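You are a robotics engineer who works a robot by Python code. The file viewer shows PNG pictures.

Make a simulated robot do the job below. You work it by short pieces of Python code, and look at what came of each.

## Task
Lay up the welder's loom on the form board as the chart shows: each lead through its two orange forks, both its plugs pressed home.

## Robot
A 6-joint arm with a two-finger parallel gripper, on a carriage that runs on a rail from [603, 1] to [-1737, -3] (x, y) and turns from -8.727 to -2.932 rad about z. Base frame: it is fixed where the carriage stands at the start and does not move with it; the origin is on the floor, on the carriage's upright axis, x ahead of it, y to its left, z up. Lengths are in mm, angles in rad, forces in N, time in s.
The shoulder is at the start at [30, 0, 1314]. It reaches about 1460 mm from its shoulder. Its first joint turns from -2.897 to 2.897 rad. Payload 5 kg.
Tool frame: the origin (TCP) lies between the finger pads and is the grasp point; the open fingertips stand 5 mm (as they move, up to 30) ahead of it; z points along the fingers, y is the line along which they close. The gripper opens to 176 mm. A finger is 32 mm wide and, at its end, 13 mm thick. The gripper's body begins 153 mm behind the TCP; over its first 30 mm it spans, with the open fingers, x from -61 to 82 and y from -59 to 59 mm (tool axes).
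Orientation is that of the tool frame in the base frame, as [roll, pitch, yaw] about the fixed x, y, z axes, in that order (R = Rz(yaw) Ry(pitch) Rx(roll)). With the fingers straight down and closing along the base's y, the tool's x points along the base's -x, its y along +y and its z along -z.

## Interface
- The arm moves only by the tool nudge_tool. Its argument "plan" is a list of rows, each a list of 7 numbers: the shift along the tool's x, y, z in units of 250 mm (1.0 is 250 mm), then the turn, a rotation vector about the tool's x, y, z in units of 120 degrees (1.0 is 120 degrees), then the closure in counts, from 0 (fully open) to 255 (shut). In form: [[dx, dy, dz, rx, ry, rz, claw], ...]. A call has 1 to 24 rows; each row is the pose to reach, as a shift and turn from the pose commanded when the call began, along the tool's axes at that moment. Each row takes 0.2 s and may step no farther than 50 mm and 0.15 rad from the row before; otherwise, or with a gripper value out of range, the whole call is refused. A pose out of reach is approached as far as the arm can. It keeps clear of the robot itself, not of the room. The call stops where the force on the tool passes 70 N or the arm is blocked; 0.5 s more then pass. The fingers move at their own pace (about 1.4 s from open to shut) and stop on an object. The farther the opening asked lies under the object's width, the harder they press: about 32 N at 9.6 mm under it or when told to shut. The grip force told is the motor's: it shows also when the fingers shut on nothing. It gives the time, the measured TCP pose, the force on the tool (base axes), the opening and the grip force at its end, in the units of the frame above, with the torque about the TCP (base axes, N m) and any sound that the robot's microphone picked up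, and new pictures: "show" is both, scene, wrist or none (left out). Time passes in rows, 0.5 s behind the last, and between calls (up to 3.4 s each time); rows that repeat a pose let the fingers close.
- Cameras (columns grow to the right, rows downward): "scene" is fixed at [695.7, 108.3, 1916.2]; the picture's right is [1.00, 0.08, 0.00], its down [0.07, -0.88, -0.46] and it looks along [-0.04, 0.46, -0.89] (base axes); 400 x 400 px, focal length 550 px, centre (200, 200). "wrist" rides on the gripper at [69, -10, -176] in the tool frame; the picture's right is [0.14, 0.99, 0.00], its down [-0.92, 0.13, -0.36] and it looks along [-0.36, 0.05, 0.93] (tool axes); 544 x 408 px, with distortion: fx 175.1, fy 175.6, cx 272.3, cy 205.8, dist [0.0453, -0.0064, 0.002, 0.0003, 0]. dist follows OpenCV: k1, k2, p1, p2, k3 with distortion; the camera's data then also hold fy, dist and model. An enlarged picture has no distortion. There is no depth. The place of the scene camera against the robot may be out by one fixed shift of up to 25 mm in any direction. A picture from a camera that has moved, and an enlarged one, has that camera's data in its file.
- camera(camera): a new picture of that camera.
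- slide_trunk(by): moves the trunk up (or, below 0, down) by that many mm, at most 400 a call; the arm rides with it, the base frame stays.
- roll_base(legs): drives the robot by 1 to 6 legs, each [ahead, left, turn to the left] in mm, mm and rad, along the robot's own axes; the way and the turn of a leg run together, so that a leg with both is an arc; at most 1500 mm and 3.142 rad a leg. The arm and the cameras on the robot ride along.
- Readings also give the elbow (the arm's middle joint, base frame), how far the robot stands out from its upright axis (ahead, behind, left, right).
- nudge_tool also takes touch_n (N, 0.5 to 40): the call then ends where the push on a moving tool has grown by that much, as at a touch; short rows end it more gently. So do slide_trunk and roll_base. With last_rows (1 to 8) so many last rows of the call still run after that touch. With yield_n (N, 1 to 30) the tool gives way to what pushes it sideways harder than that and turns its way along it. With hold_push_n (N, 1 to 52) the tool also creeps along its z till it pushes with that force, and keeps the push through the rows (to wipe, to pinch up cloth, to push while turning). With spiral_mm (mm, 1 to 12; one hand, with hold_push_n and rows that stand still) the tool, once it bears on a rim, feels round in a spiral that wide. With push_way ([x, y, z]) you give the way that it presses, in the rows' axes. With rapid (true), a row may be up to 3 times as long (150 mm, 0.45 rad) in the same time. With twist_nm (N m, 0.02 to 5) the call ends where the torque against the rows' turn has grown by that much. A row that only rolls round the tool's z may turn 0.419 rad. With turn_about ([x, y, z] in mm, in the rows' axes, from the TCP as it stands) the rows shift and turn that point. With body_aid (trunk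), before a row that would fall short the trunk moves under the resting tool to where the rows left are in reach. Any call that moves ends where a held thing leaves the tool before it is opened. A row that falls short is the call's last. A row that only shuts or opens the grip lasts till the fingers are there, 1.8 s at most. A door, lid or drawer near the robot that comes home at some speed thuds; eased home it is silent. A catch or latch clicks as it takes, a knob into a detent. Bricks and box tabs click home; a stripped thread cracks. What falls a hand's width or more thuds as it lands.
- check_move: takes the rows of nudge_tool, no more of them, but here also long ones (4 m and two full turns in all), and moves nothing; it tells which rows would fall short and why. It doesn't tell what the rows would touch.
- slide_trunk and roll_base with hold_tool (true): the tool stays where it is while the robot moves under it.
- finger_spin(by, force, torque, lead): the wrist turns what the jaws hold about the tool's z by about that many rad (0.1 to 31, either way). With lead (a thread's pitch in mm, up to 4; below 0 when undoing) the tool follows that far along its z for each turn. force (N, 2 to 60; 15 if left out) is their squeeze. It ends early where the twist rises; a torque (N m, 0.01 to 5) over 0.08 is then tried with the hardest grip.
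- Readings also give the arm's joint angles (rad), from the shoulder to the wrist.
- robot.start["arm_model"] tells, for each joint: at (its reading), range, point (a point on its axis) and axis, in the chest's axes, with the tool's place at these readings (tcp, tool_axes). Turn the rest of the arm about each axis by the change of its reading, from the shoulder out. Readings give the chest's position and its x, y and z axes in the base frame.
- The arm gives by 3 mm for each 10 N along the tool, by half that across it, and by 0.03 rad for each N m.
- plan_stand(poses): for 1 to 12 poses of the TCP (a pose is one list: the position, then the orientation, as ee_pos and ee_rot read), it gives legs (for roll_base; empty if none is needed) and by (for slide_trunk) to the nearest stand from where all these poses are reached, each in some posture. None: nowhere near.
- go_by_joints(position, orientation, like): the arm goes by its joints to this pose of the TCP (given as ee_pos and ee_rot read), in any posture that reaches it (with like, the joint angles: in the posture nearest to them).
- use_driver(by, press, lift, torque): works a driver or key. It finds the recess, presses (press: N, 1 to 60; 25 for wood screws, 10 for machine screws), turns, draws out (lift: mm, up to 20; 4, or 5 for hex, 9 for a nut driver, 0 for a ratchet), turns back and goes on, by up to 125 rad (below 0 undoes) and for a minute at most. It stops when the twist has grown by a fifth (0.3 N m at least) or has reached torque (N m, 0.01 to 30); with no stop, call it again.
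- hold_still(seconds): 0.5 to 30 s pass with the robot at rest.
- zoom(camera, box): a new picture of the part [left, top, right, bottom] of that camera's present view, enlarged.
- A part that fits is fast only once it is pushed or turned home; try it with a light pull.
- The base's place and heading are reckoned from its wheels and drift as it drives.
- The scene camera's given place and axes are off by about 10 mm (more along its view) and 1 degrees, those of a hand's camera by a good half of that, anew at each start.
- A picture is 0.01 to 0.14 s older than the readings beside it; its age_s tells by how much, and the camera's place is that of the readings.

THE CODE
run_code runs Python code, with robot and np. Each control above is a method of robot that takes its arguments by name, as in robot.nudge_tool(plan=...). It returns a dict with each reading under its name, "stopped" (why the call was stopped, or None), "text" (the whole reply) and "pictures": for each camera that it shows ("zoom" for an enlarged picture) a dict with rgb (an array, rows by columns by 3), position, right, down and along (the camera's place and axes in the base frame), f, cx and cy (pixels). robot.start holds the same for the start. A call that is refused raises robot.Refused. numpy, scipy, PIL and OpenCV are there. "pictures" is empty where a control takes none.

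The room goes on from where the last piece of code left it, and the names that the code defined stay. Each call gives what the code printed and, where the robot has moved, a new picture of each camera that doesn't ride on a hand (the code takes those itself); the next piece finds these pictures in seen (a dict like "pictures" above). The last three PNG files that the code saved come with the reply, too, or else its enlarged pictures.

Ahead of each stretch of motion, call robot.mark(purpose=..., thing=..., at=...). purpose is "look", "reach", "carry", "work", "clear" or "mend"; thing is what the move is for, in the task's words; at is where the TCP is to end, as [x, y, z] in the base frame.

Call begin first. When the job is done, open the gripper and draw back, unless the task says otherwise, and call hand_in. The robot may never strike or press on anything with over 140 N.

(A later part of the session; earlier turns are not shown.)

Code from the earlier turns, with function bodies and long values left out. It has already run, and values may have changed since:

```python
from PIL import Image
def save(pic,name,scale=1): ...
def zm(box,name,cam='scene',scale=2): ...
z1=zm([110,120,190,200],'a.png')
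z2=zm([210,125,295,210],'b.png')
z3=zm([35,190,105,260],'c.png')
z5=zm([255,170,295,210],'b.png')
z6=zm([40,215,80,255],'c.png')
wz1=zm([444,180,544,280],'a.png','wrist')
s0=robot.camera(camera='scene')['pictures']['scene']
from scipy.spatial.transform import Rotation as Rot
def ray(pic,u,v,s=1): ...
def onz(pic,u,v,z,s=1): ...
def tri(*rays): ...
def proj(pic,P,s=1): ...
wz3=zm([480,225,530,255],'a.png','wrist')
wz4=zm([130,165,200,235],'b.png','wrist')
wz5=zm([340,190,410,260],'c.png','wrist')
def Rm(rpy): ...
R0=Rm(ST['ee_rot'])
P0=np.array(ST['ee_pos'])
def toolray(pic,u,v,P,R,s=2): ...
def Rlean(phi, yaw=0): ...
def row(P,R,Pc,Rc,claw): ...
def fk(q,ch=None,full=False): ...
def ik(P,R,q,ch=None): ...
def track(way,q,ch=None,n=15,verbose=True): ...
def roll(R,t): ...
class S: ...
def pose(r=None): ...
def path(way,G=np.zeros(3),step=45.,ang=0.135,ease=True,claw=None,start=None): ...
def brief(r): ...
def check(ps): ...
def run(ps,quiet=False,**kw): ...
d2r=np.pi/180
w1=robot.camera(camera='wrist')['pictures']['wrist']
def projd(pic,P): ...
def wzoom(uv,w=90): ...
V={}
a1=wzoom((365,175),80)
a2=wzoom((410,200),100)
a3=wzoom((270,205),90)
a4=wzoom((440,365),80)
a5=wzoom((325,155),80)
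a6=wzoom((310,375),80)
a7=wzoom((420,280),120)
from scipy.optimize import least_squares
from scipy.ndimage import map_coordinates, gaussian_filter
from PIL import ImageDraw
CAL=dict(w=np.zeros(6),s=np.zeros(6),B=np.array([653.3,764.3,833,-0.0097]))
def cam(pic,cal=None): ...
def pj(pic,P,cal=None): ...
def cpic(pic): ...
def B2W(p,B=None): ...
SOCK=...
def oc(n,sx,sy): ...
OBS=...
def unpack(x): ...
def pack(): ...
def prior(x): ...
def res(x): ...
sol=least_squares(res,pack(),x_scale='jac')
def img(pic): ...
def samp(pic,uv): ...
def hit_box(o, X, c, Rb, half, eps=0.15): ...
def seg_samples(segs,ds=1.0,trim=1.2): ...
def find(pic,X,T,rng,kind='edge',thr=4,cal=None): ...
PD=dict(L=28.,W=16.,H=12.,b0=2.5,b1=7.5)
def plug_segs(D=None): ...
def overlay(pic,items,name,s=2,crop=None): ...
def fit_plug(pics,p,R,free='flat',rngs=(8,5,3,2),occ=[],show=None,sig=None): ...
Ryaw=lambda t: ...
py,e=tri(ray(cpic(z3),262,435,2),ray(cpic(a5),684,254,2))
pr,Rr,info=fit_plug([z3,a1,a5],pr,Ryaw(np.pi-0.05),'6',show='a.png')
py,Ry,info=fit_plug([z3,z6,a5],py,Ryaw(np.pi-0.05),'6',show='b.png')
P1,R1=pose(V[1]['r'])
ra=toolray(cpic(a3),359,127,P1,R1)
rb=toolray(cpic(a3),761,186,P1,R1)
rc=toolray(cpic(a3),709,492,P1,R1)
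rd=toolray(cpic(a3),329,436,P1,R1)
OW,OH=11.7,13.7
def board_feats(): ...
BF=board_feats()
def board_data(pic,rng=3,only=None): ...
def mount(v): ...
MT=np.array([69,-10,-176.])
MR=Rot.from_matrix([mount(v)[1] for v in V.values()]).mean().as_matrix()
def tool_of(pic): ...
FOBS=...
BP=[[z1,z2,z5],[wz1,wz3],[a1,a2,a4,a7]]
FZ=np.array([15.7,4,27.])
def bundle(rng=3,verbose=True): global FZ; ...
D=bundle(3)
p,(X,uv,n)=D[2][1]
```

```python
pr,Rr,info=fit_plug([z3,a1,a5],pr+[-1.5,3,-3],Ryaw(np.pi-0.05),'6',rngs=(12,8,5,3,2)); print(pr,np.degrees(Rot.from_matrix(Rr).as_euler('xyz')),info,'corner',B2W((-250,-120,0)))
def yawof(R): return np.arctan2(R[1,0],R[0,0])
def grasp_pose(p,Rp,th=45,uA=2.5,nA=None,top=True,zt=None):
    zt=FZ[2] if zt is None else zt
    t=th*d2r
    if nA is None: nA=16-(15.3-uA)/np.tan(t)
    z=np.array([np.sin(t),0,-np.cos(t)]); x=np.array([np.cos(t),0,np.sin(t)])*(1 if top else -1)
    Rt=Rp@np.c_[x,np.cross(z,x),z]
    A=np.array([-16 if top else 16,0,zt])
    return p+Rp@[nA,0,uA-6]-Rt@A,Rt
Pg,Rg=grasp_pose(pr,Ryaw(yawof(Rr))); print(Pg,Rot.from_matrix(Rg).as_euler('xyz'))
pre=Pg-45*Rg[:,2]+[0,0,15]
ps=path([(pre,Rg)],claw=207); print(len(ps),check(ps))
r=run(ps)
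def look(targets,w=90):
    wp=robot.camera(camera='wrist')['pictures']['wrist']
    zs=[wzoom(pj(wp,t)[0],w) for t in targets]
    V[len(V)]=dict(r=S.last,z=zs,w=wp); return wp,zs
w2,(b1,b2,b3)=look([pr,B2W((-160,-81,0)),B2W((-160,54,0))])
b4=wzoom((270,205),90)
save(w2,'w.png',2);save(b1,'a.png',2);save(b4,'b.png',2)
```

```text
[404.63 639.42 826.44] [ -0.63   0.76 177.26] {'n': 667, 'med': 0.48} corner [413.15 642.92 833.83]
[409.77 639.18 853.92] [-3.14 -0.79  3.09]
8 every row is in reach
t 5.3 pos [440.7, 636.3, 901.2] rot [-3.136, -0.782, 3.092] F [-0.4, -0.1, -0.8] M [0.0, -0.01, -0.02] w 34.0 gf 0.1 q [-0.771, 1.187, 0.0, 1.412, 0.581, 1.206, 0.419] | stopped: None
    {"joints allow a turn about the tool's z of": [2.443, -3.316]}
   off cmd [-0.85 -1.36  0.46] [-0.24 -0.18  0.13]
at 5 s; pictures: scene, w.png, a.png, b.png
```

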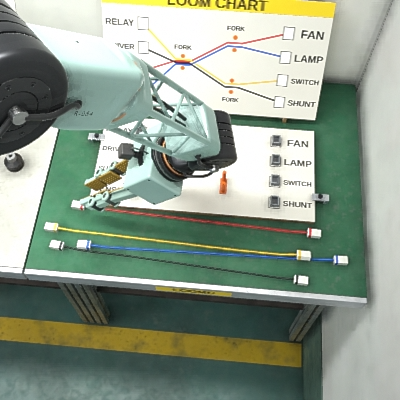

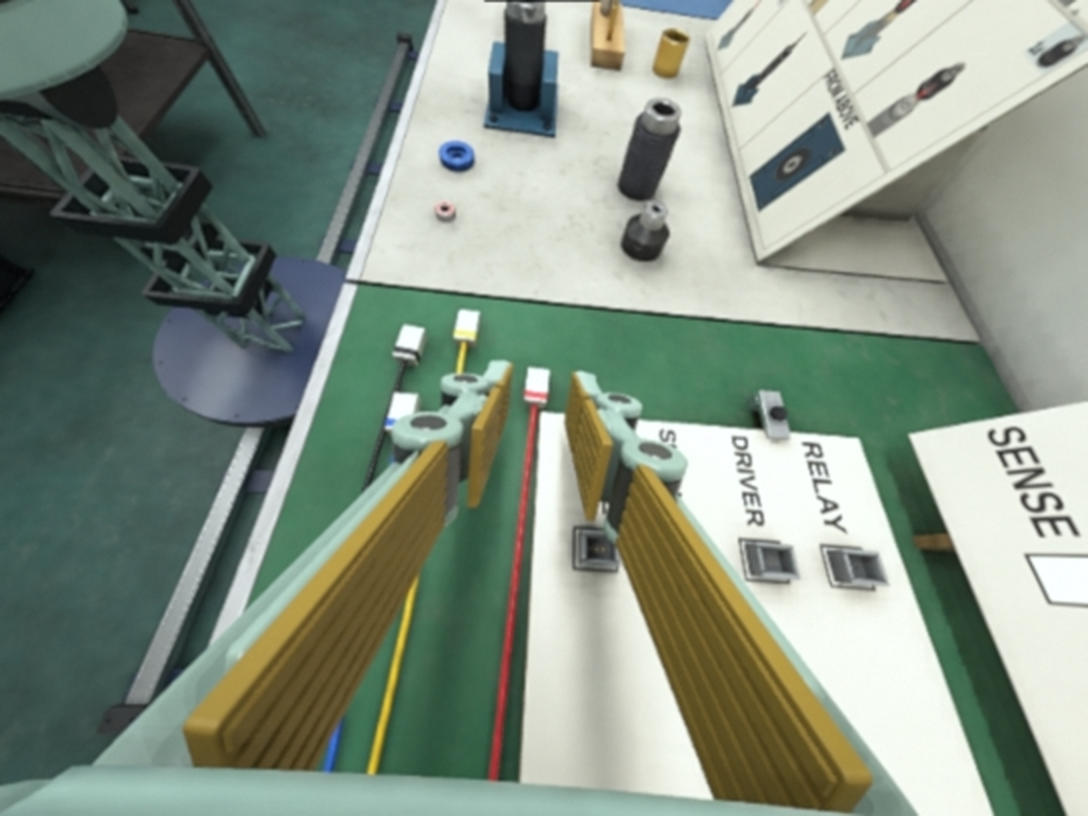

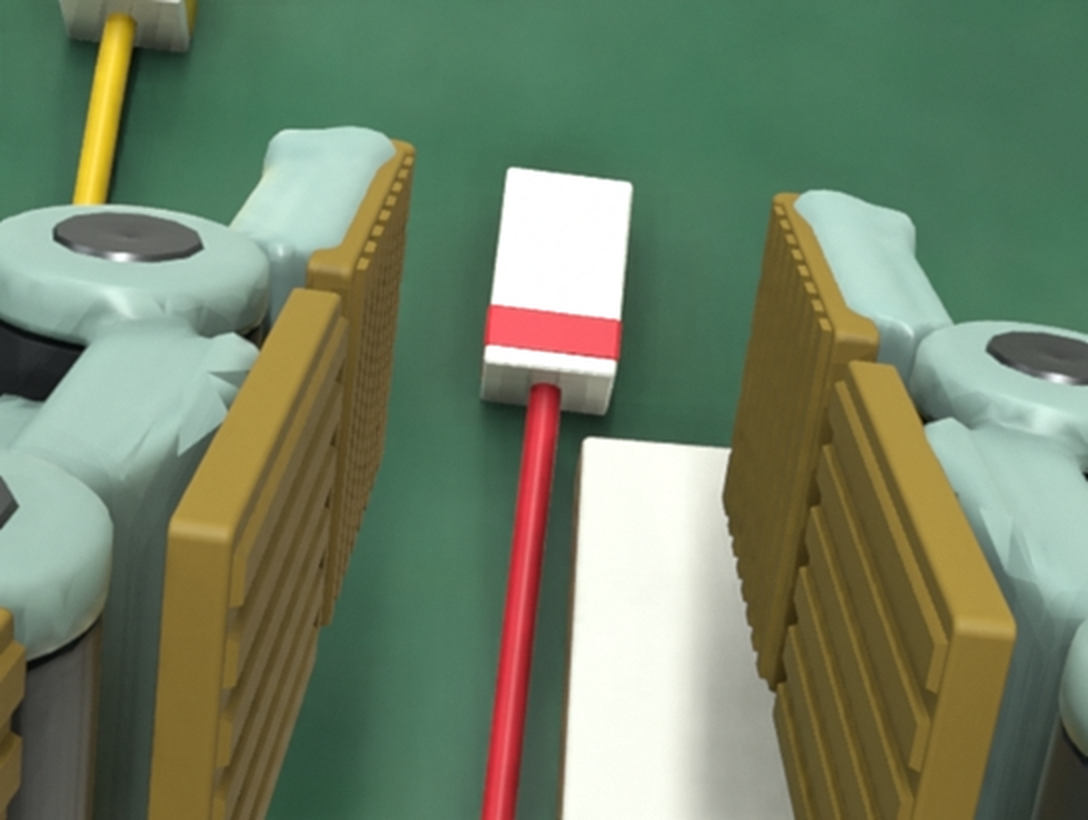

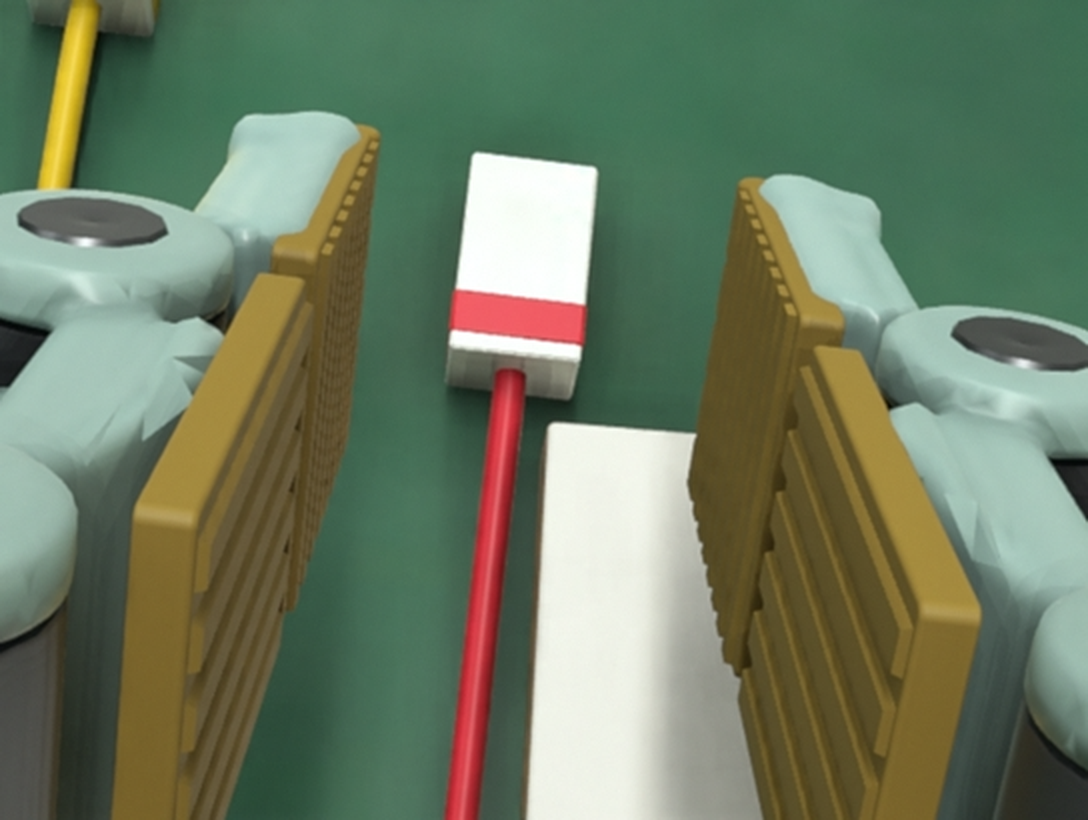

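```python
BP.append([b1,b2,b3]); FOBS+=[(b4,(380,131),1,-17,1),(b4,(739,182),1,17,1),(b4,(688,484),-1,17,1)]
bundle(4,False); D=bundle(3)
pr,Rr,info=fit_plug([z3,a1,a5,b1],pr,Rr,'6',rngs=(8,5,3,2),show='a.png'); print(pr,np.degrees(Rot.from_matrix(Rr).as_euler('xyz')),info,'corner',B2W((-250,-120,0)))
print('tool from cam',tool_of(b1)[0],'reading',pose()[0],'cmd',S.P)
c=cpic(b1); print('corner seen',onz(c,583,437,CAL['B'][2],2))
cw1=cpic(w1);cw2=cpic(w2)
print('short tool top',tri(ray(cw1,819,186,2),ray(cw2,656,210,2)),'tall',tri(ray(cw1,848,92,2),ray(cw2,662,107,2)))
# board thickness
for h in (11,12,13,14): print(h,onz(cpic(a1),447,340,CAL['B'][2]-h,2), onz(cpic(a1),415,819,CAL['B'][2]-h,2))
```

```text
{'w': [2.3723, 1.3364, 11.2292, 0.0008, 0.0061, 0.0062], 's': [6.7402, 6.6678, 1.3175, 0.0037, 0.0021, -0.0058], 'B': [662.8401, 762.4651, 832.9275, -0.0018]} [15.74  4.51 28.65]
sd [0.1534, 0.2963, 0.6084, 0.0006, 0.0005, 0.0006, 1.2028, 1.0358, 0.5764, 0.0008, 0.0009, 0.0007, 0.4528, 0.2082, 0.5339, 0.0007, 0.1184, 0.6505, 0.9013]
med px [(148, 0.08), (159, 0.15), (70, 0.04), (173, 0.36), (83, 0.13), (45, 0.46), (193, 0.31), (55, 0.43), (32, 0.14), (30, 0.61)]
finger res [-0.5  1.   0.2  0.1  0.5 -0.7 -0.2 -0.7  0.3  0.7 -0.3 -0.8 -0.5 -1.1 -0.2  1.2  0.2  0.4  0.3 -0.5  0.   0.3]
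dv [[-0.    0.    0.    0.   -0.   -0.  ]
 [ 0.    0.   -0.06 -0.04  0.35  0.69]
 [ 0.04  0.06  0.16  0.01 -0.55 -0.45]
 [-0.04 -0.06 -0.1   0.02  0.2  -0.11]]
[403.91 639.65 825.41] [ -0.93   0.8  177.36] {'n': 811, 'med': 0.48} corner [412.62 642.92 832.93]
tool from cam [440.01 638.61 900.31] reading [440.7 636.3 901.2] cmd [441.55 637.66 900.74]
corner seen [410.44 644.08 832.93]
short tool top (array([226.81, 731.99, 861.92]), [0.6, 0.6]) tall (array([141.14, 731.68, 892.91]), [0.1, 0.1])
11 [413.7  643.29 821.93] [502.58 643.26 821.93]
12 [413.29 643.82 820.93] [502.39 643.78 820.93]
13 [412.89 644.35 819.93] [502.2  644.31 819.93]
14 [412.49 644.87 818.93] [502.01 644.83 818.93]
at 5 s; pictures: a.png
```

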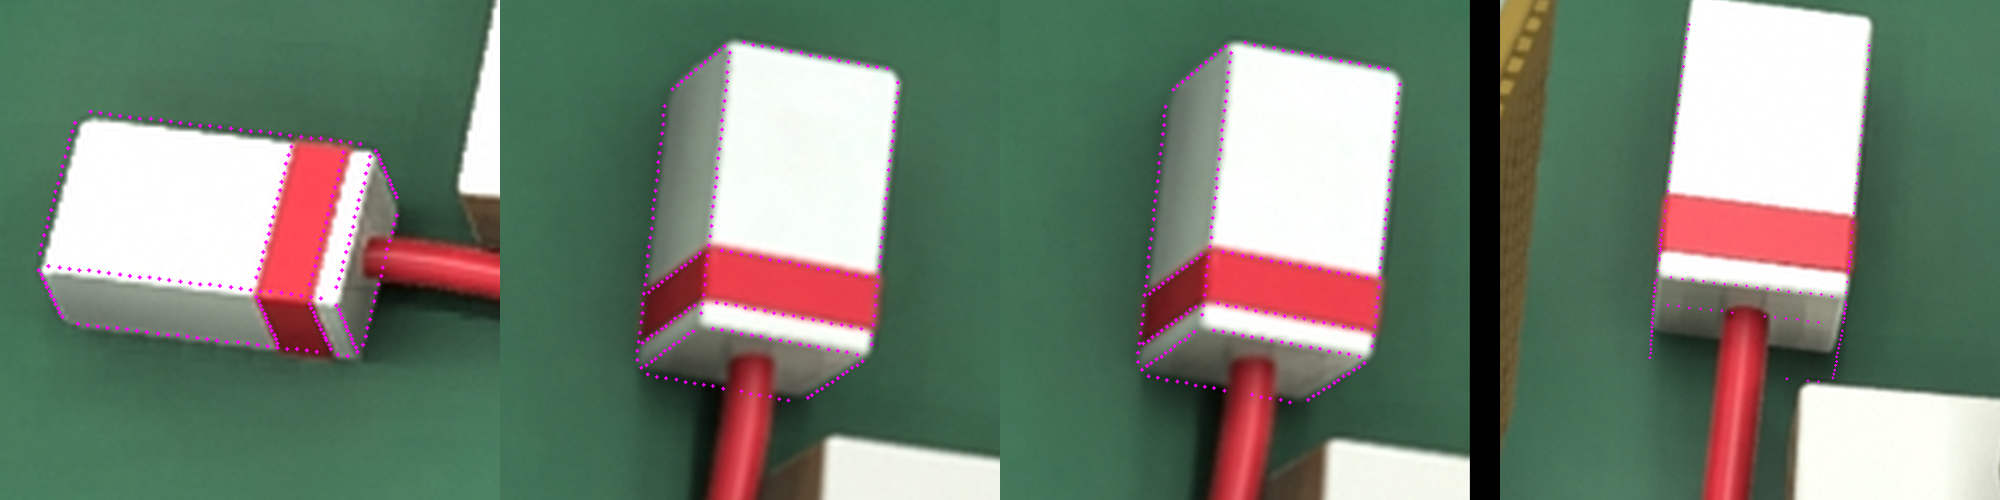

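```python
DV={}   # per-view correction, keyed by the given camera position
def key(pic): return tuple(np.round(pic['position'],1))
def isscene(pic): return abs(pic['position'][2]-1916.2)<0.5
def cam(pic,cal=None):
    cal=CAL if cal is None else cal
    if isscene(pic): c=cal['s']
    else: c=cal['w']+(cal['dv'] if 'dv' in cal else DV.get(key(pic),0))
    A=np.array([pic['right'],pic['down'],pic['along']],float).T
    U,_,Vt=np.linalg.svd(A);A=U@Vt
    return pic['position']+A@c[:3],A@Rot.from_rotvec(c[3:]).as_matrix()
def true_tool(pic):
    "tool pose that goes with the refined camera pose"
    o,A=cam(pic); An=A@Rot.from_rotvec(CAL['w'][3:]).as_matrix().T; on=o-An@CAL['w'][:3]
    R=An@MR.T; return on-R@MT,R
SV=np.r_[[0.7]*3,[0.003]*3]
def rob(r,s=0.6): return np.sign(r)*np.sqrt(np.log1p((r/s)**2))*s/0.8
def bundle(rng=3,verbose=True):
    global FZ
    data=[[(p,board_data(p,rng)) for p in grp] for grp in BP]
    data=[[(p,d) for p,d in g if d is not None and len(d[0])>3] for g in data]
    nv=len(BP)
    def f(x,split=False):
        c=unpack(x); fz=x[16:19]; dv=x[19:].reshape(nv,6); out=[]
        for g,dd in zip(data,dv):
            cc=dict(c); cc['dv']=dd
            for p,(X,uv,n) in g:
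                r=((pj(p,B2W(X,c['B']),cc)-uv)*n).sum(1); out.append(r if split else rob(r,max(0.6,rng/4)))
        if split: return out
        cc=dict(c); cc['dv']=np.zeros(6)
        for p,uv,sx,y,k in FOBS:
            P,R=tool_of(p); out.append((pj(p,P+R@[sx*fz[0],y,fz[1+k]],cc)[0]-np.array(uv)/2)/1.5)
        out+=[prior(x),[(fz[0]-15.7)/0.4,(fz[1]-4.5)/1.0],(dv/SV).ravel()]
        return np.concatenate(out)
    sol=least_squares(f,np.r_[pack(),FZ,np.concatenate([DV.get(key(g[0]),np.zeros(6)) for g in BP])],x_scale='jac'); CAL.update(unpack(sol.x)); FZ=sol.x[16:19]
    for g,dd in zip(BP,sol.x[19:].reshape(nv,6)): DV[key(g[0])]=dd
    if verbose:
        sd=np.sqrt(np.diag(np.linalg.inv(sol.jac.T@sol.jac)))
        print({k:v.round(4).tolist() for k,v in CAL.items()},FZ); print('sd',sd[:19].round(4).tolist())
        print('med px',[(len(r),round(float(np.median(np.abs(r))),2)) for r in f(sol.x,True)])
        print('dv',(sol.x[19:].reshape(nv,6)*[1,1,1,1e3,1e3,1e3]).round(2))
    return data
b5=wzoom(pj(w2,B2W((-160,81,0)))[0],90); b6=wzoom(pj(w2,B2W((-250,100,0)))[0],90); b7=wzoom(pj(w2,B2W((-100,-120,0)))[0],90); b8=wzoom(pj(w2,B2W((-100,120,0)))[0],90)
BP[-1]+=[b5,b6,b7,b8]
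bundle(14,False);bundle(8,False);bundle(4,False); D=bundle(3)
pr,Rr,info=fit_plug([z3,a1,a5,b1],pr,Rr,'6',rngs=(12,8,5,3,2),show='a.png'); print(pr,np.degrees(Rot.from_matrix(Rr).as_euler('xyz')),info,'corner',B2W((-250,-120,0)),onz(cpic(b1),583,437,CAL['B'][2],2))
for v in V.values():
    P,R=true_tool(v['w']); p,Rd=pose(v['r']); print('true-reading',P-p,Rot.from_matrix(R@Rd.T).as_rotvec()*1e3,'cam-reading',tool_of(v['w'])[0]-p,Rot.from_matrix(tool_of(v['w'])[1]@Rd.T).as_rotvec()*1e3)
print('true-cmd',P-S.P,Rot.from_matrix(R@S.R.T).as_rotvec()*1e3)
```

```text
{'w': [2.3047, 2.0059, 10.153, 0.0023, 0.0066, 0.0027], 's': [7.2319, 5.3731, 1.9946, 0.0038, 0.0004, -0.0091], 'B': [660.8332, 763.8906, 832.9379, 0.0018]} [15.74  3.41 27.68]
sd [0.3739, 0.4673, 0.8807, 0.0017, 0.0017, 0.0012, 1.3435, 1.1473, 0.9403, 0.0008, 0.0011, 0.0014, 0.9465, 0.5936, 0.921, 0.0015, 0.0907, 0.9132, 1.0517]
med px [(148, 0.09), (159, 0.16), (70, 0.04), (189, 0.28), (108, 0.08), (44, 0.51), (195, 0.25), (55, 0.57), (32, 0.18), (10, 0.05), (12, 0.07), (55, 0.24), (37, 0.25), (20, 0.27), (10, 0.1), (10, 0.27)]
dv [[ 0.   -0.    0.    0.   -0.    0.  ]
 [ 0.03  0.03 -0.75  0.17  0.48  2.41]
 [ 1.52 -0.21  0.77  0.05 -2.4  -1.74]
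 [-1.54  0.56 -0.35 -1.17  2.91 -4.31]]
[402.98 639.01 826.74] [ -1.47  -0.13 177.69] {'n': 841, 'med': 0.43} corner [411.05 643.44 832.94] [411.78 643.39 832.94]
true-reading [-0.17  0.39  1.  ] [ 1.79  1.22 -2.4 ] cam-reading [0.12 0.3  0.31] [ 0.51  0.86 -0.33]
true-reading [-0.41  0.47 -1.11] [-2.45 -1.2   2.55] cam-reading [ 0.03 -0.62 -0.43] [-0.29 -0.86  0.54]
true-reading [ 0.22  1.34 -0.98] [ 5.45 -0.79 -1.52] cam-reading [-0.69  2.31 -0.89] [ 1.    0.42 -4.19]
true-cmd [-0.64 -0.01 -0.51] [ 1.32 -4.    0.68]
at 5 s; pictures: a.png
```

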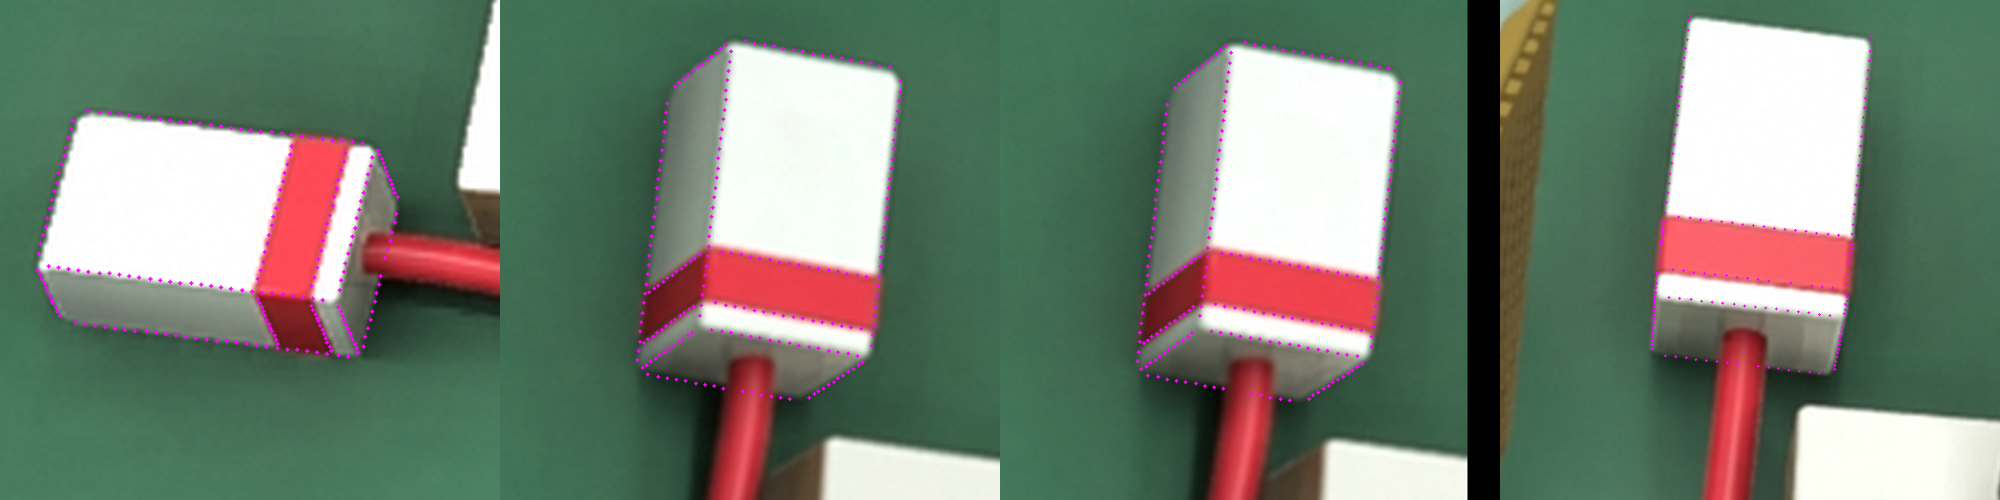

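```python
Rr=Ryaw(yawof(Rr))
Pg,Rg=grasp_pose(pr,Rr,45,uA=3.0); print(Pg)
ps=path([(Pg-8*Rg[:,2]+[0,0,5],Rg),(Pg+[0.3,0,0.3],Rg)],step=12)
r=run(ps,touch_n=5)
def refine_view(zs,rngs=(12,6,3),verbose=True):
    k=key(zs[0]); x=DV.get(k,np.zeros(6))
    for rng in rngs:
        data=[(p,board_data(p,rng)) for p in zs]; data=[(p,d) for p,d in data if d is not None and len(d[0])>3]
        if not data: print('no board features'); return
        def f(x,raw=False):
            c=dict(CAL);c['dv']=x; r=np.concatenate([((pj(p,B2W(X),c)-uv)*n).sum(1) for p,(X,uv,n) in data])
            return r if raw else np.r_[rob(r,max(0.6,rng/4)),x/SV]
        x=least_squares(f,x,x_scale='jac').x; DV[k]=x
    r=f(x,True)
    if verbose: print('view: n',len(r),'med',np.median(np.abs(r)).round(2),'inl',(np.abs(r)<1).mean().round(2),'dv',x*[1,1,1,1e3,1e3,1e3])
    return data
def board_zooms(wp,names=None,extra=(),w=90,maxd=520):
    pts=[B2W((*SOCK[n],0)) for n in (names or SOCK)]+[B2W(e) for e in extra]; zs=[];done=[]
    o,A=cam(wp)
    for P in pts:
        q=(P-o)@A
        if q[2]<40 or np.linalg.norm(q)>maxd or np.hypot(q[0],q[1])/q[2]>1.9: continue
        uv=pj(wp,P)[0]
        if not(10<uv[0]<534 and 10<uv[1]<375): continue
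        if any(abs(uv[0]-d[0])<w/2-18 and abs(uv[1]-d[1])<w*.375-18 for d in done): continue
        zs.append(wzoom(uv,w));done.append(uv)
    return zs
EXTRA=[(-250,-100,0),(-250,100,0),(-100,-120,0),(-100,120,0),(250,-100,0),(250,100,0),(100,-120,0),(100,120,0)]
def view(target=None,w=90):
    wp=robot.camera(camera='wrist')['pictures']['wrist']
    zc=wzoom((270,205) if target is None else pj(wp,target)[0],w)
    zs=[zc]+board_zooms(wp,extra=EXTRA)
    refine_view(zs); V[len(V)]=dict(r=S.last,z=zs,w=wp,cmd=(S.P.copy(),S.R.copy()))
    P,R=true_tool(wp); print('true-cmd',P-S.P,Rot.from_matrix(R@S.R.T).as_rotvec()*1e3,'true-read',P-pose()[0])
    return wp,zc,zs
wp,zc,zs=view()
p_,R_,info=fit_plug([zc],pr,Rr,'flat',rngs=(12,8,5,3,2),show='b.png'); print(p_,np.degrees(yawof(R_)),info)
Pt,Rt=true_tool(wp); print('corner A in plug frame',R_.T@(Pt+Rt@[-16,0,FZ[2]]-p_)+[0,0,6])
save(zc,'a.png',2)
```

```text
[407.54 638.82 854.62]
t 8.1 pos [408.0, 638.4, 854.3] rot [-3.141, -0.781, 3.103] F [0.7, -0.8, 0.3] M [-0.02, -0.01, -0.01] w 34.0 gf 0.0 q [-0.799, 1.225, 0.0, 1.449, 0.614, 1.136, 0.379] | stopped: None
    {"joints allow a turn about the tool's z of": [2.618, -3.316]}
   off cmd [ 0.16 -0.42 -0.62] [-0.03 -0.25  0.13]
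view: n 142 med 0.1 inl 0.97 dv [ 0.78  0.23 -1.08  1.71  1.23  1.21]
true-cmd [-0.57 -0.32  1.  ] [-1.62 -3.7  -0.3 ] true-read [-0.74  0.11  1.62]
[402.25 638.86 826.74] 177.83914972817416 {'n': 179, 'med': 0.24}
corner A in plug frame [3.12 0.18 4.27]
at 8 s; pictures: scene, b.png, a.png
```

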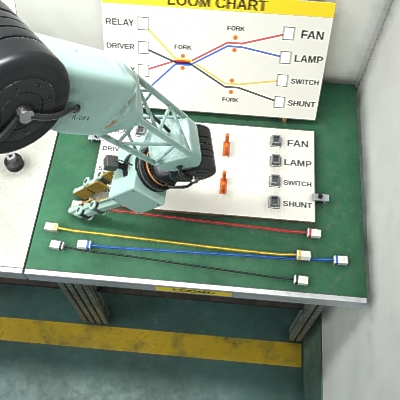

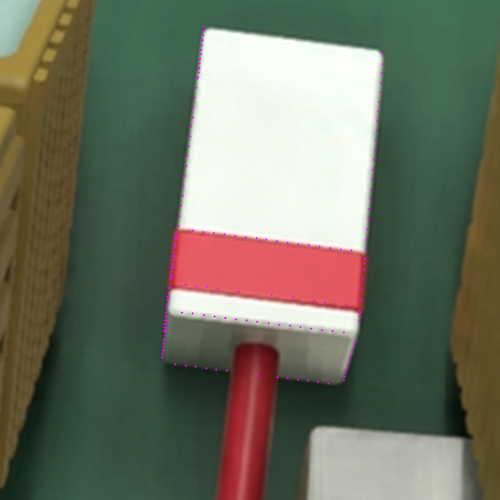

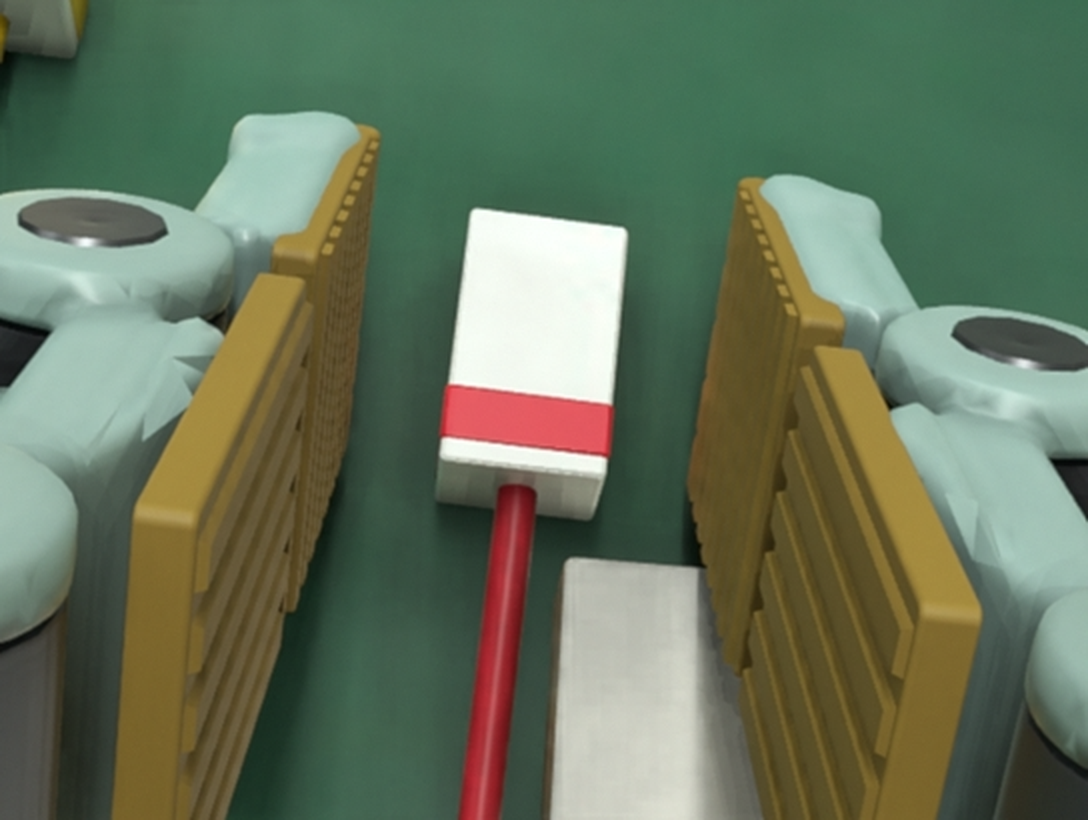

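```python
Pn=S.P+1.2*S.R[:,2]
r=run([(Pn,S.R,225),(Pn,S.R,255),(Pn,S.R,255)])
wp,zc,zs=view()
Pt,Rt=true_tool(wp)
p_,R_,info=fit_plug([zc],p_,R_,'6',rngs=(8,5,3,2),show='b.png',sig=[1,1,0.5,.03,.03,.03]); print(p_,np.degrees(Rot.from_matrix(R_).as_euler('xyz')),info)
print('corner A in plug frame',R_.T@(Pt+Rt@[-16,0,FZ[2]]-p_)+[0,0,6])
save(zc,'a.png',2)
```

```text
t 9.1 pos [407.5, 638.6, 853.0] rot [-3.141, -0.781, 3.103] F [-0.7, -0.2, -1.1] M [0.0, 0.0, 0.0] w 16.1 gf 31.5 q [-0.801, 1.227, 0.0, 1.449, 0.616, 1.134, 0.379] | stopped: None
    {'mean force': [-0.14, -0.1, -0.17], "joints allow a turn about the tool's z of": [2.618, -3.316]}
   off cmd [ 0.51 -0.26 -1.07] [-0.03 -0.25  0.13]
view: n 158 med 0.1 inl 0.93 dv [-0.57 -0.36 -0.7   4.22  2.67  0.26]
true-cmd [-0.18  0.51  0.86] [1.13 0.68 0.21] true-read [-0.69  0.76  1.93]
[398.3  640.18 818.49] [ -0.96  -3.04 177.7 ] {'n': 177, 'med': 0.3}
corner A in plug frame [ 0.04  0.35 11.58]
at 9 s; pictures: scene, b.png, a.png
```

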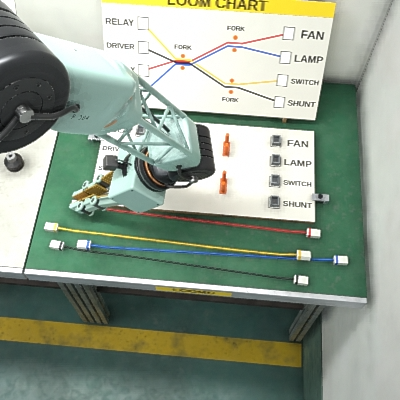

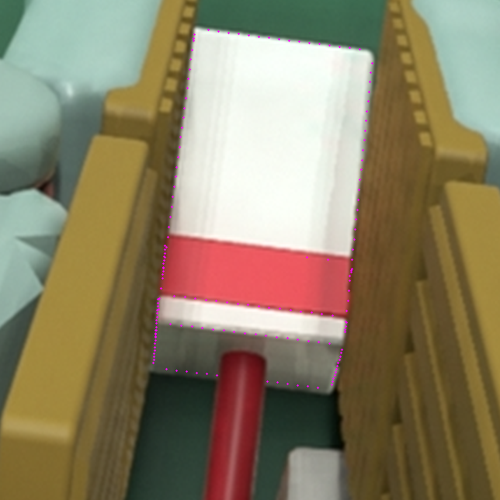

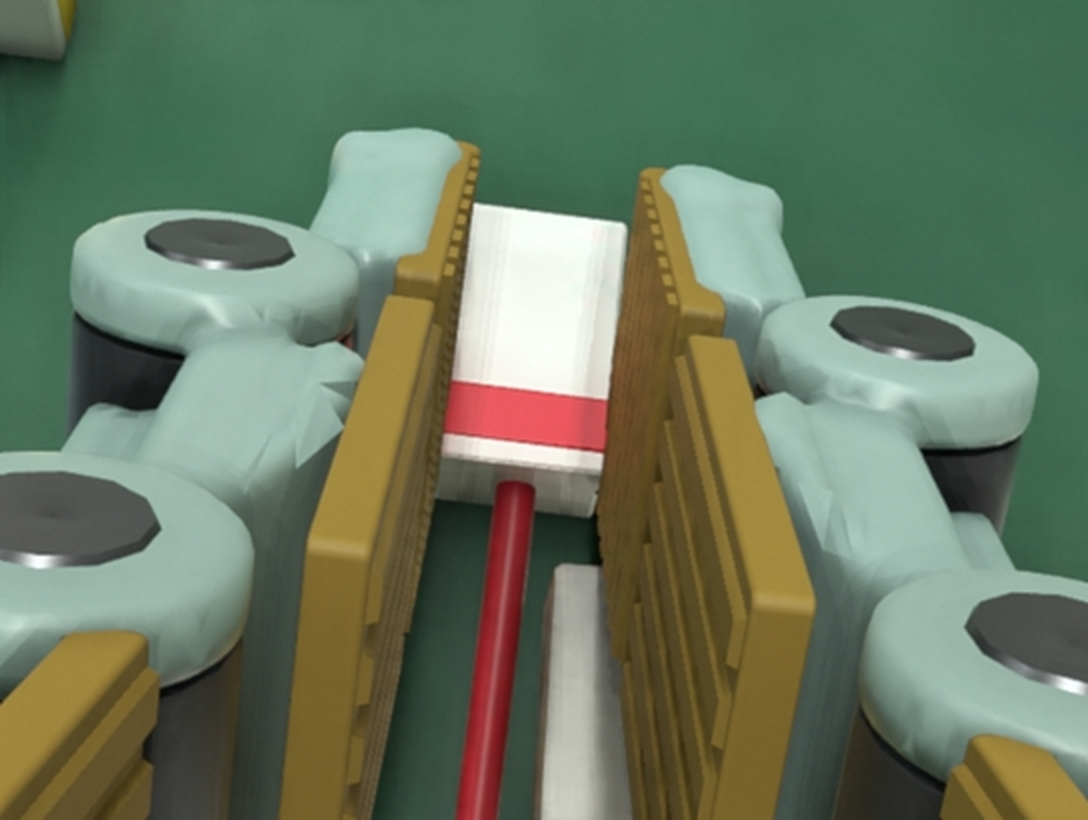

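```python
def finger_boxes(Pt,Rt,w=16.1,zt=29):
    out=[]
    for s in(-1,1):
        out.append((Pt+Rt@[0,s*(w/2+7-0.5),zt-22],Rt,(16.6,7,22.6),0))
        out.append((Pt+Rt@[0,s*(w/2+9),zt-62],Rt,(16.6,8,18),0))
    return out
p_,R_,info=fit_plug([zc],[402.25,638.86,826.8],Ryaw(177.8*d2r),'flat',rngs=(8,5,3,2),show='b.png',occ=finger_boxes(Pt,Rt)); print(p_,np.degrees(yawof(R_)),info)
ZT=29.0
print('corner A in plug frame',R_.T@(Pt+Rt@[-16,0,ZT]-p_)+[0,0,6])
S.gp=Rt.T@(p_-Pt); S.gR=Rt.T@R_; print(S.gp,S.gR)
def sock_R(u):   # plug nose down, its 'up' face toward u*x
    n=np.array([0,0,-1.]);z=np.array([u,0,0.]); return Ryaw(CAL['B'][3])@np.c_[n,np.cross(z,n),z]
def sock_pose(name,u,h):
    "rear point of the plug and tool rotation, nose h above the rim"
    return B2W((*SOCK[name],12.5+28+h)),sock_R(u)@S.gR.T
G1,R1=sock_pose('SUPPLY',-1,7); print(G1,Rot.from_matrix(R1).as_euler('xyz'))
def mid(Ra,Rb,s): return Rot.from_rotvec(s*Rot.from_matrix(Rb@Ra.T).as_rotvec()).as_matrix()@Ra
G0=S.P+S.R@S.gp
ps=path([(G0+[-2,0,28],mid(S.R,R1,0.04)),([440,680,897],mid(S.R,R1,0.5)),(G1+[-4,-4,14],mid(S.R,R1,0.97)),(G1,R1)],G=S.gp,step=30); print(len(ps),check(ps))
q=np.array(S.last['joint angles'])
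for P,R,c in ps:
    q,e=ik(P,R,q); print((P+R@S.gp).round(),q)
```

```text
[401.99 639.59 826.8 ] 178.19700686488338 {'n': 81, 'med': 1.3}
corner A in plug frame [ 4.39 -0.04  2.32]
[-16.5    0.    23.29] [[ 0.71 -0.01  0.71]
 [-0.01 -1.    0.  ]
 [ 0.71 -0.01 -0.71]]
[500.88 736.6  880.44] [3.13 0.78 3.14]
14 every row is in reach
[401. 639. 841.] [-0.81  1.19  0.    1.48  0.61  1.11  0.39]
[401. 640. 861.] [-0.83  1.12  0.    1.56  0.59  1.    0.41]
[405. 644. 873.] [-0.87  1.06  0.    1.63  0.55  0.87  0.46]
[412. 651. 883.] [-0.91  1.01  0.    1.68  0.48  0.75  0.53]
[421. 661. 890.] [-0.95  0.97  0.    1.72  0.39  0.63  0.64]
[430. 670. 895.] [-0.99  0.95  0.    1.75  0.26  0.52  0.79]
[439. 679. 897.] [-1.04  0.93  0.    1.78  0.04  0.42  1.02]
[448. 688. 897.] [-1.09  0.93  0.    1.81 -0.29  0.35  1.37]
[458. 697. 897.] [-1.13  0.94  0.    1.82 -0.7   0.34  1.81]
[469. 707. 897.] [-1.18  0.96  0.    1.83 -1.07  0.39  2.19]
[479. 716. 896.] [-1.22  0.99  0.    1.82 -1.32  0.48  2.46]
[489. 725. 895.] [-1.26  1.03  0.    1.81 -1.47  0.59  2.64]
[498. 734. 892.] [-1.29  1.08  0.    1.79 -1.57  0.71  2.75]
[501. 737. 880.] [-1.3   1.11  0.    1.78 -1.59  0.75  2.79]
at 9 s; pictures: scene, b.png
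```

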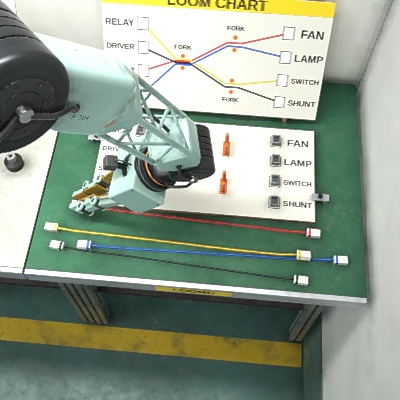

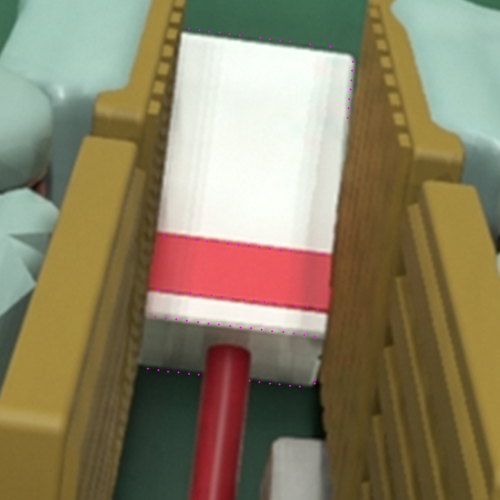

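```python
def snapR(g):
    y=np.array([0,np.sign(g[1,1]),0.]); x=g[:,0].copy(); x[1]=0; x/=np.linalg.norm(x); return np.c_[x,y,np.cross(x,y)]
S.gR=snapR(S.gR); S.gp[1]=0
G1,R1=sock_pose('SUPPLY',-1,7)
ps=path([(G0+[-2,0,28],mid(S.R,R1,0.04)),([440,680,897],mid(S.R,R1,0.5)),(G1+[-4,-4,14],mid(S.R,R1,0.97)),(G1,R1)],G=S.gp,step=30,ang=0.12)
robot.mark(purpose='carry',thing='left plug of the red lead to the SUPPLY socket',at=[float(x) for x in ps[-1][0]-[0,0,17]])
r=run(ps)
wp,zc,zs=view()
save(wp,'w.png',2);save(zc,'a.png',2)
```

```text
t 12.9 pos [472.1, 736.5, 884.1] rot [-3.141, 0.786, -3.14] F [0.6, 0.1, -0.3] M [0.06, 0.01, -0.01] w 16.1 gf 31.3 q [-1.297, 1.108, 0.0, 1.777, -1.578, 0.749, 2.772] | stopped: None
    {"joints allow a turn about the tool's z of": [0.175, -5.76]}
   off cmd [-0.65 -0.05 -1.16] [-0.02 -0.08 -0.04]
view: n 342 med 0.16 inl 0.93 dv [ 0.54  0.5  -2.47  0.94  1.29  0.47]
true-cmd [-0.16  0.23 -0.18] [ 0.39 -2.67 -1.48] true-read [0.49 0.29 0.98]
at 13 s; pictures: scene, w.png, a.png
```

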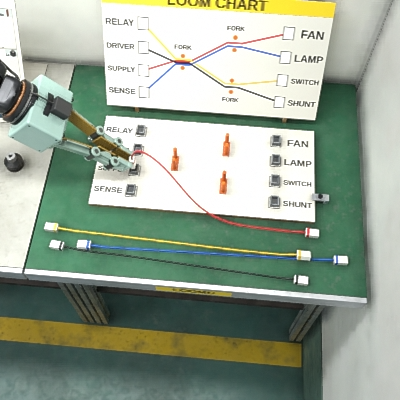

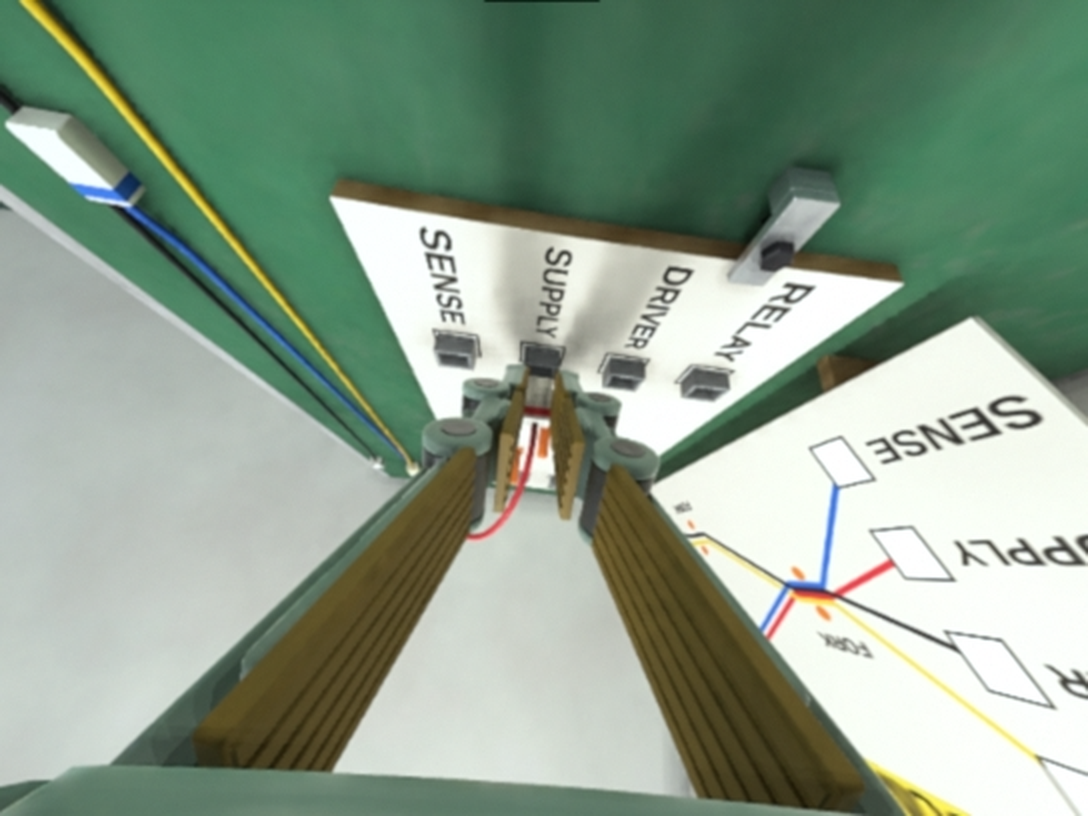

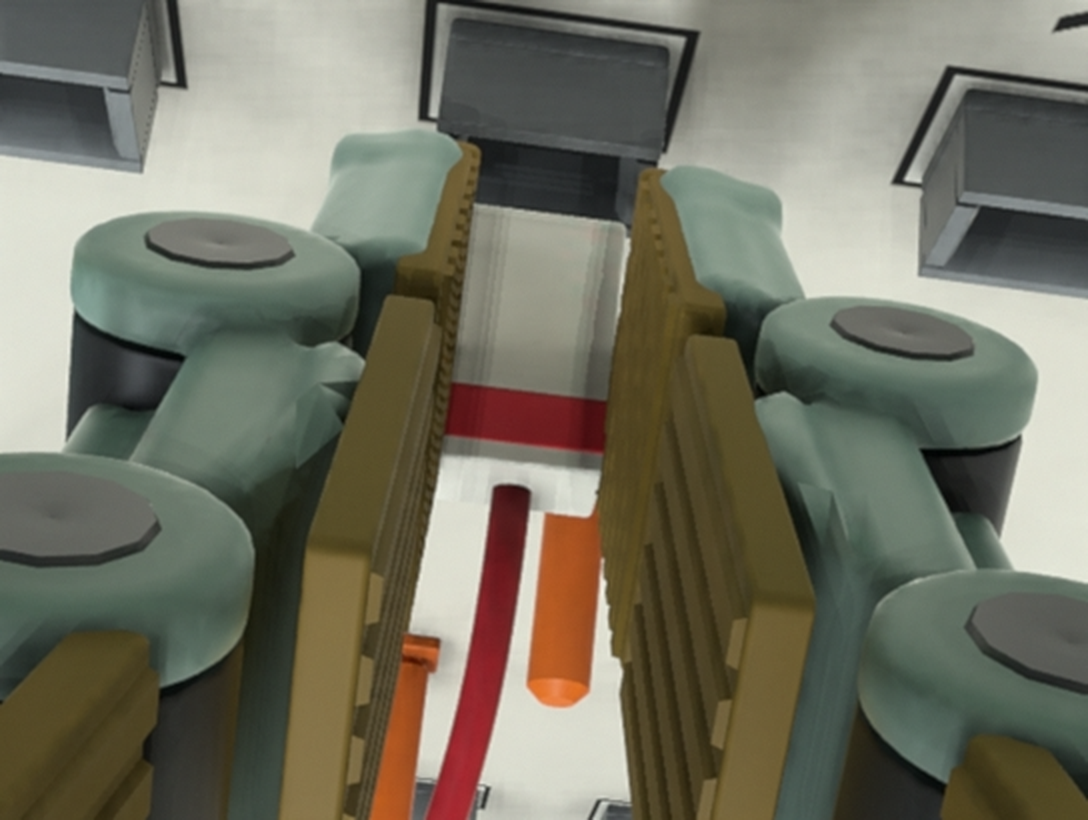

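```python
BP.append(zs); FOBS+=[]
bundle(4,False); D=bundle(3)
Pt,Rt=true_tool(wp)
pp=Pt+Rt@S.gp; Rp=Rt@S.gR
def W2B(P): return (np.array(P)-CAL['B'][:3])@Ryaw(CAL['B'][3])
print('nose rel socket',W2B(pp+28*Rp[:,0])-[*SOCK['SUPPLY'],12.5],'nose dir',Rp[:,0].round(3))
def sock_segs(name):
    x,y=SOCK[name]; segs=[]
    for a,b,z in((9.3,11.3,12.5),(6.3,8.3,11),(9.3,11.3,0)):
        c=[(x-a,y-b,z),(x+a,y-b,z),(x+a,y+b,z),(x-a,y+b,z)]; segs+=[(c[i],c[(i+1)%4]) for i in range(4)]
    return B2W(seg_samples(segs,0.7,0)[0])
XP=seg_samples(plug_segs(),0.7,0)[0]
sz=robot.zoom(camera='scene',box=[100,135,167,202])['pictures']['zoom']
overlay(sz,[(pj(sz,XP@Rp.T+pp),(255,0,255)),(pj(sz,sock_segs('SUPPLY')),(0,255,255))],'a.png',3)
overlay(zc,[(pj(zc,XP@Rp.T+pp),(255,0,255)),(pj(zc,sock_segs('SUPPLY')),(0,255,255))],'b.png',2)
sb=zm([110,110,330,260],'c.png',scale=3)
```

```text
{'w': [2.245, 2.4278, 9.4191, 0.0029, 0.0068, 0.003], 's': [7.6013, 5.4342, 1.5722, 0.0038, 0.0008, -0.0084], 'B': [661.7341, 763.7086, 833.2899, 0.0011]} [15.73  2.64 26.87]
sd [0.3275, 0.3327, 0.534, 0.0014, 0.0015, 0.0011, 1.2781, 1.0994, 0.6271, 0.0008, 0.001, 0.001, 0.5174, 0.5138, 0.5898, 0.0011, 0.0904, 0.5875, 0.769]
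med px [(148, 0.09), (159, 0.16), (70, 0.04), (189, 0.26), (108, 0.08), (44, 0.5), (195, 0.25), (55, 0.58), (32, 0.19), (10, 0.05), (12, 0.07), (55, 0.25), (37, 0.25), (20, 0.26), (10, 0.09), (10, 0.27), (65, 1.2), (57, 0.29), (41, 0.24), (36, 0.13), (49, 0.11), (6, 0.28), (57, 0.29), (46, 0.22), (35, 0.49), (18, 0.15)]
dv [[-0.    0.    0.   -0.    0.    0.  ]
 [-0.16  0.01 -0.62 -0.46 -0.33  2.73]
 [ 1.43 -0.02  1.01 -0.6  -2.69 -1.38]
 [-1.56  0.77 -0.29 -1.79  2.89 -4.03]
 [ 0.24  0.37 -0.56 -0.59  0.85  0.23]]
nose rel socket [-0.96  0.28  6.54] nose dir [ 0.  0. -1.]
at 13 s; pictures: a.png, b.png, c.png
```

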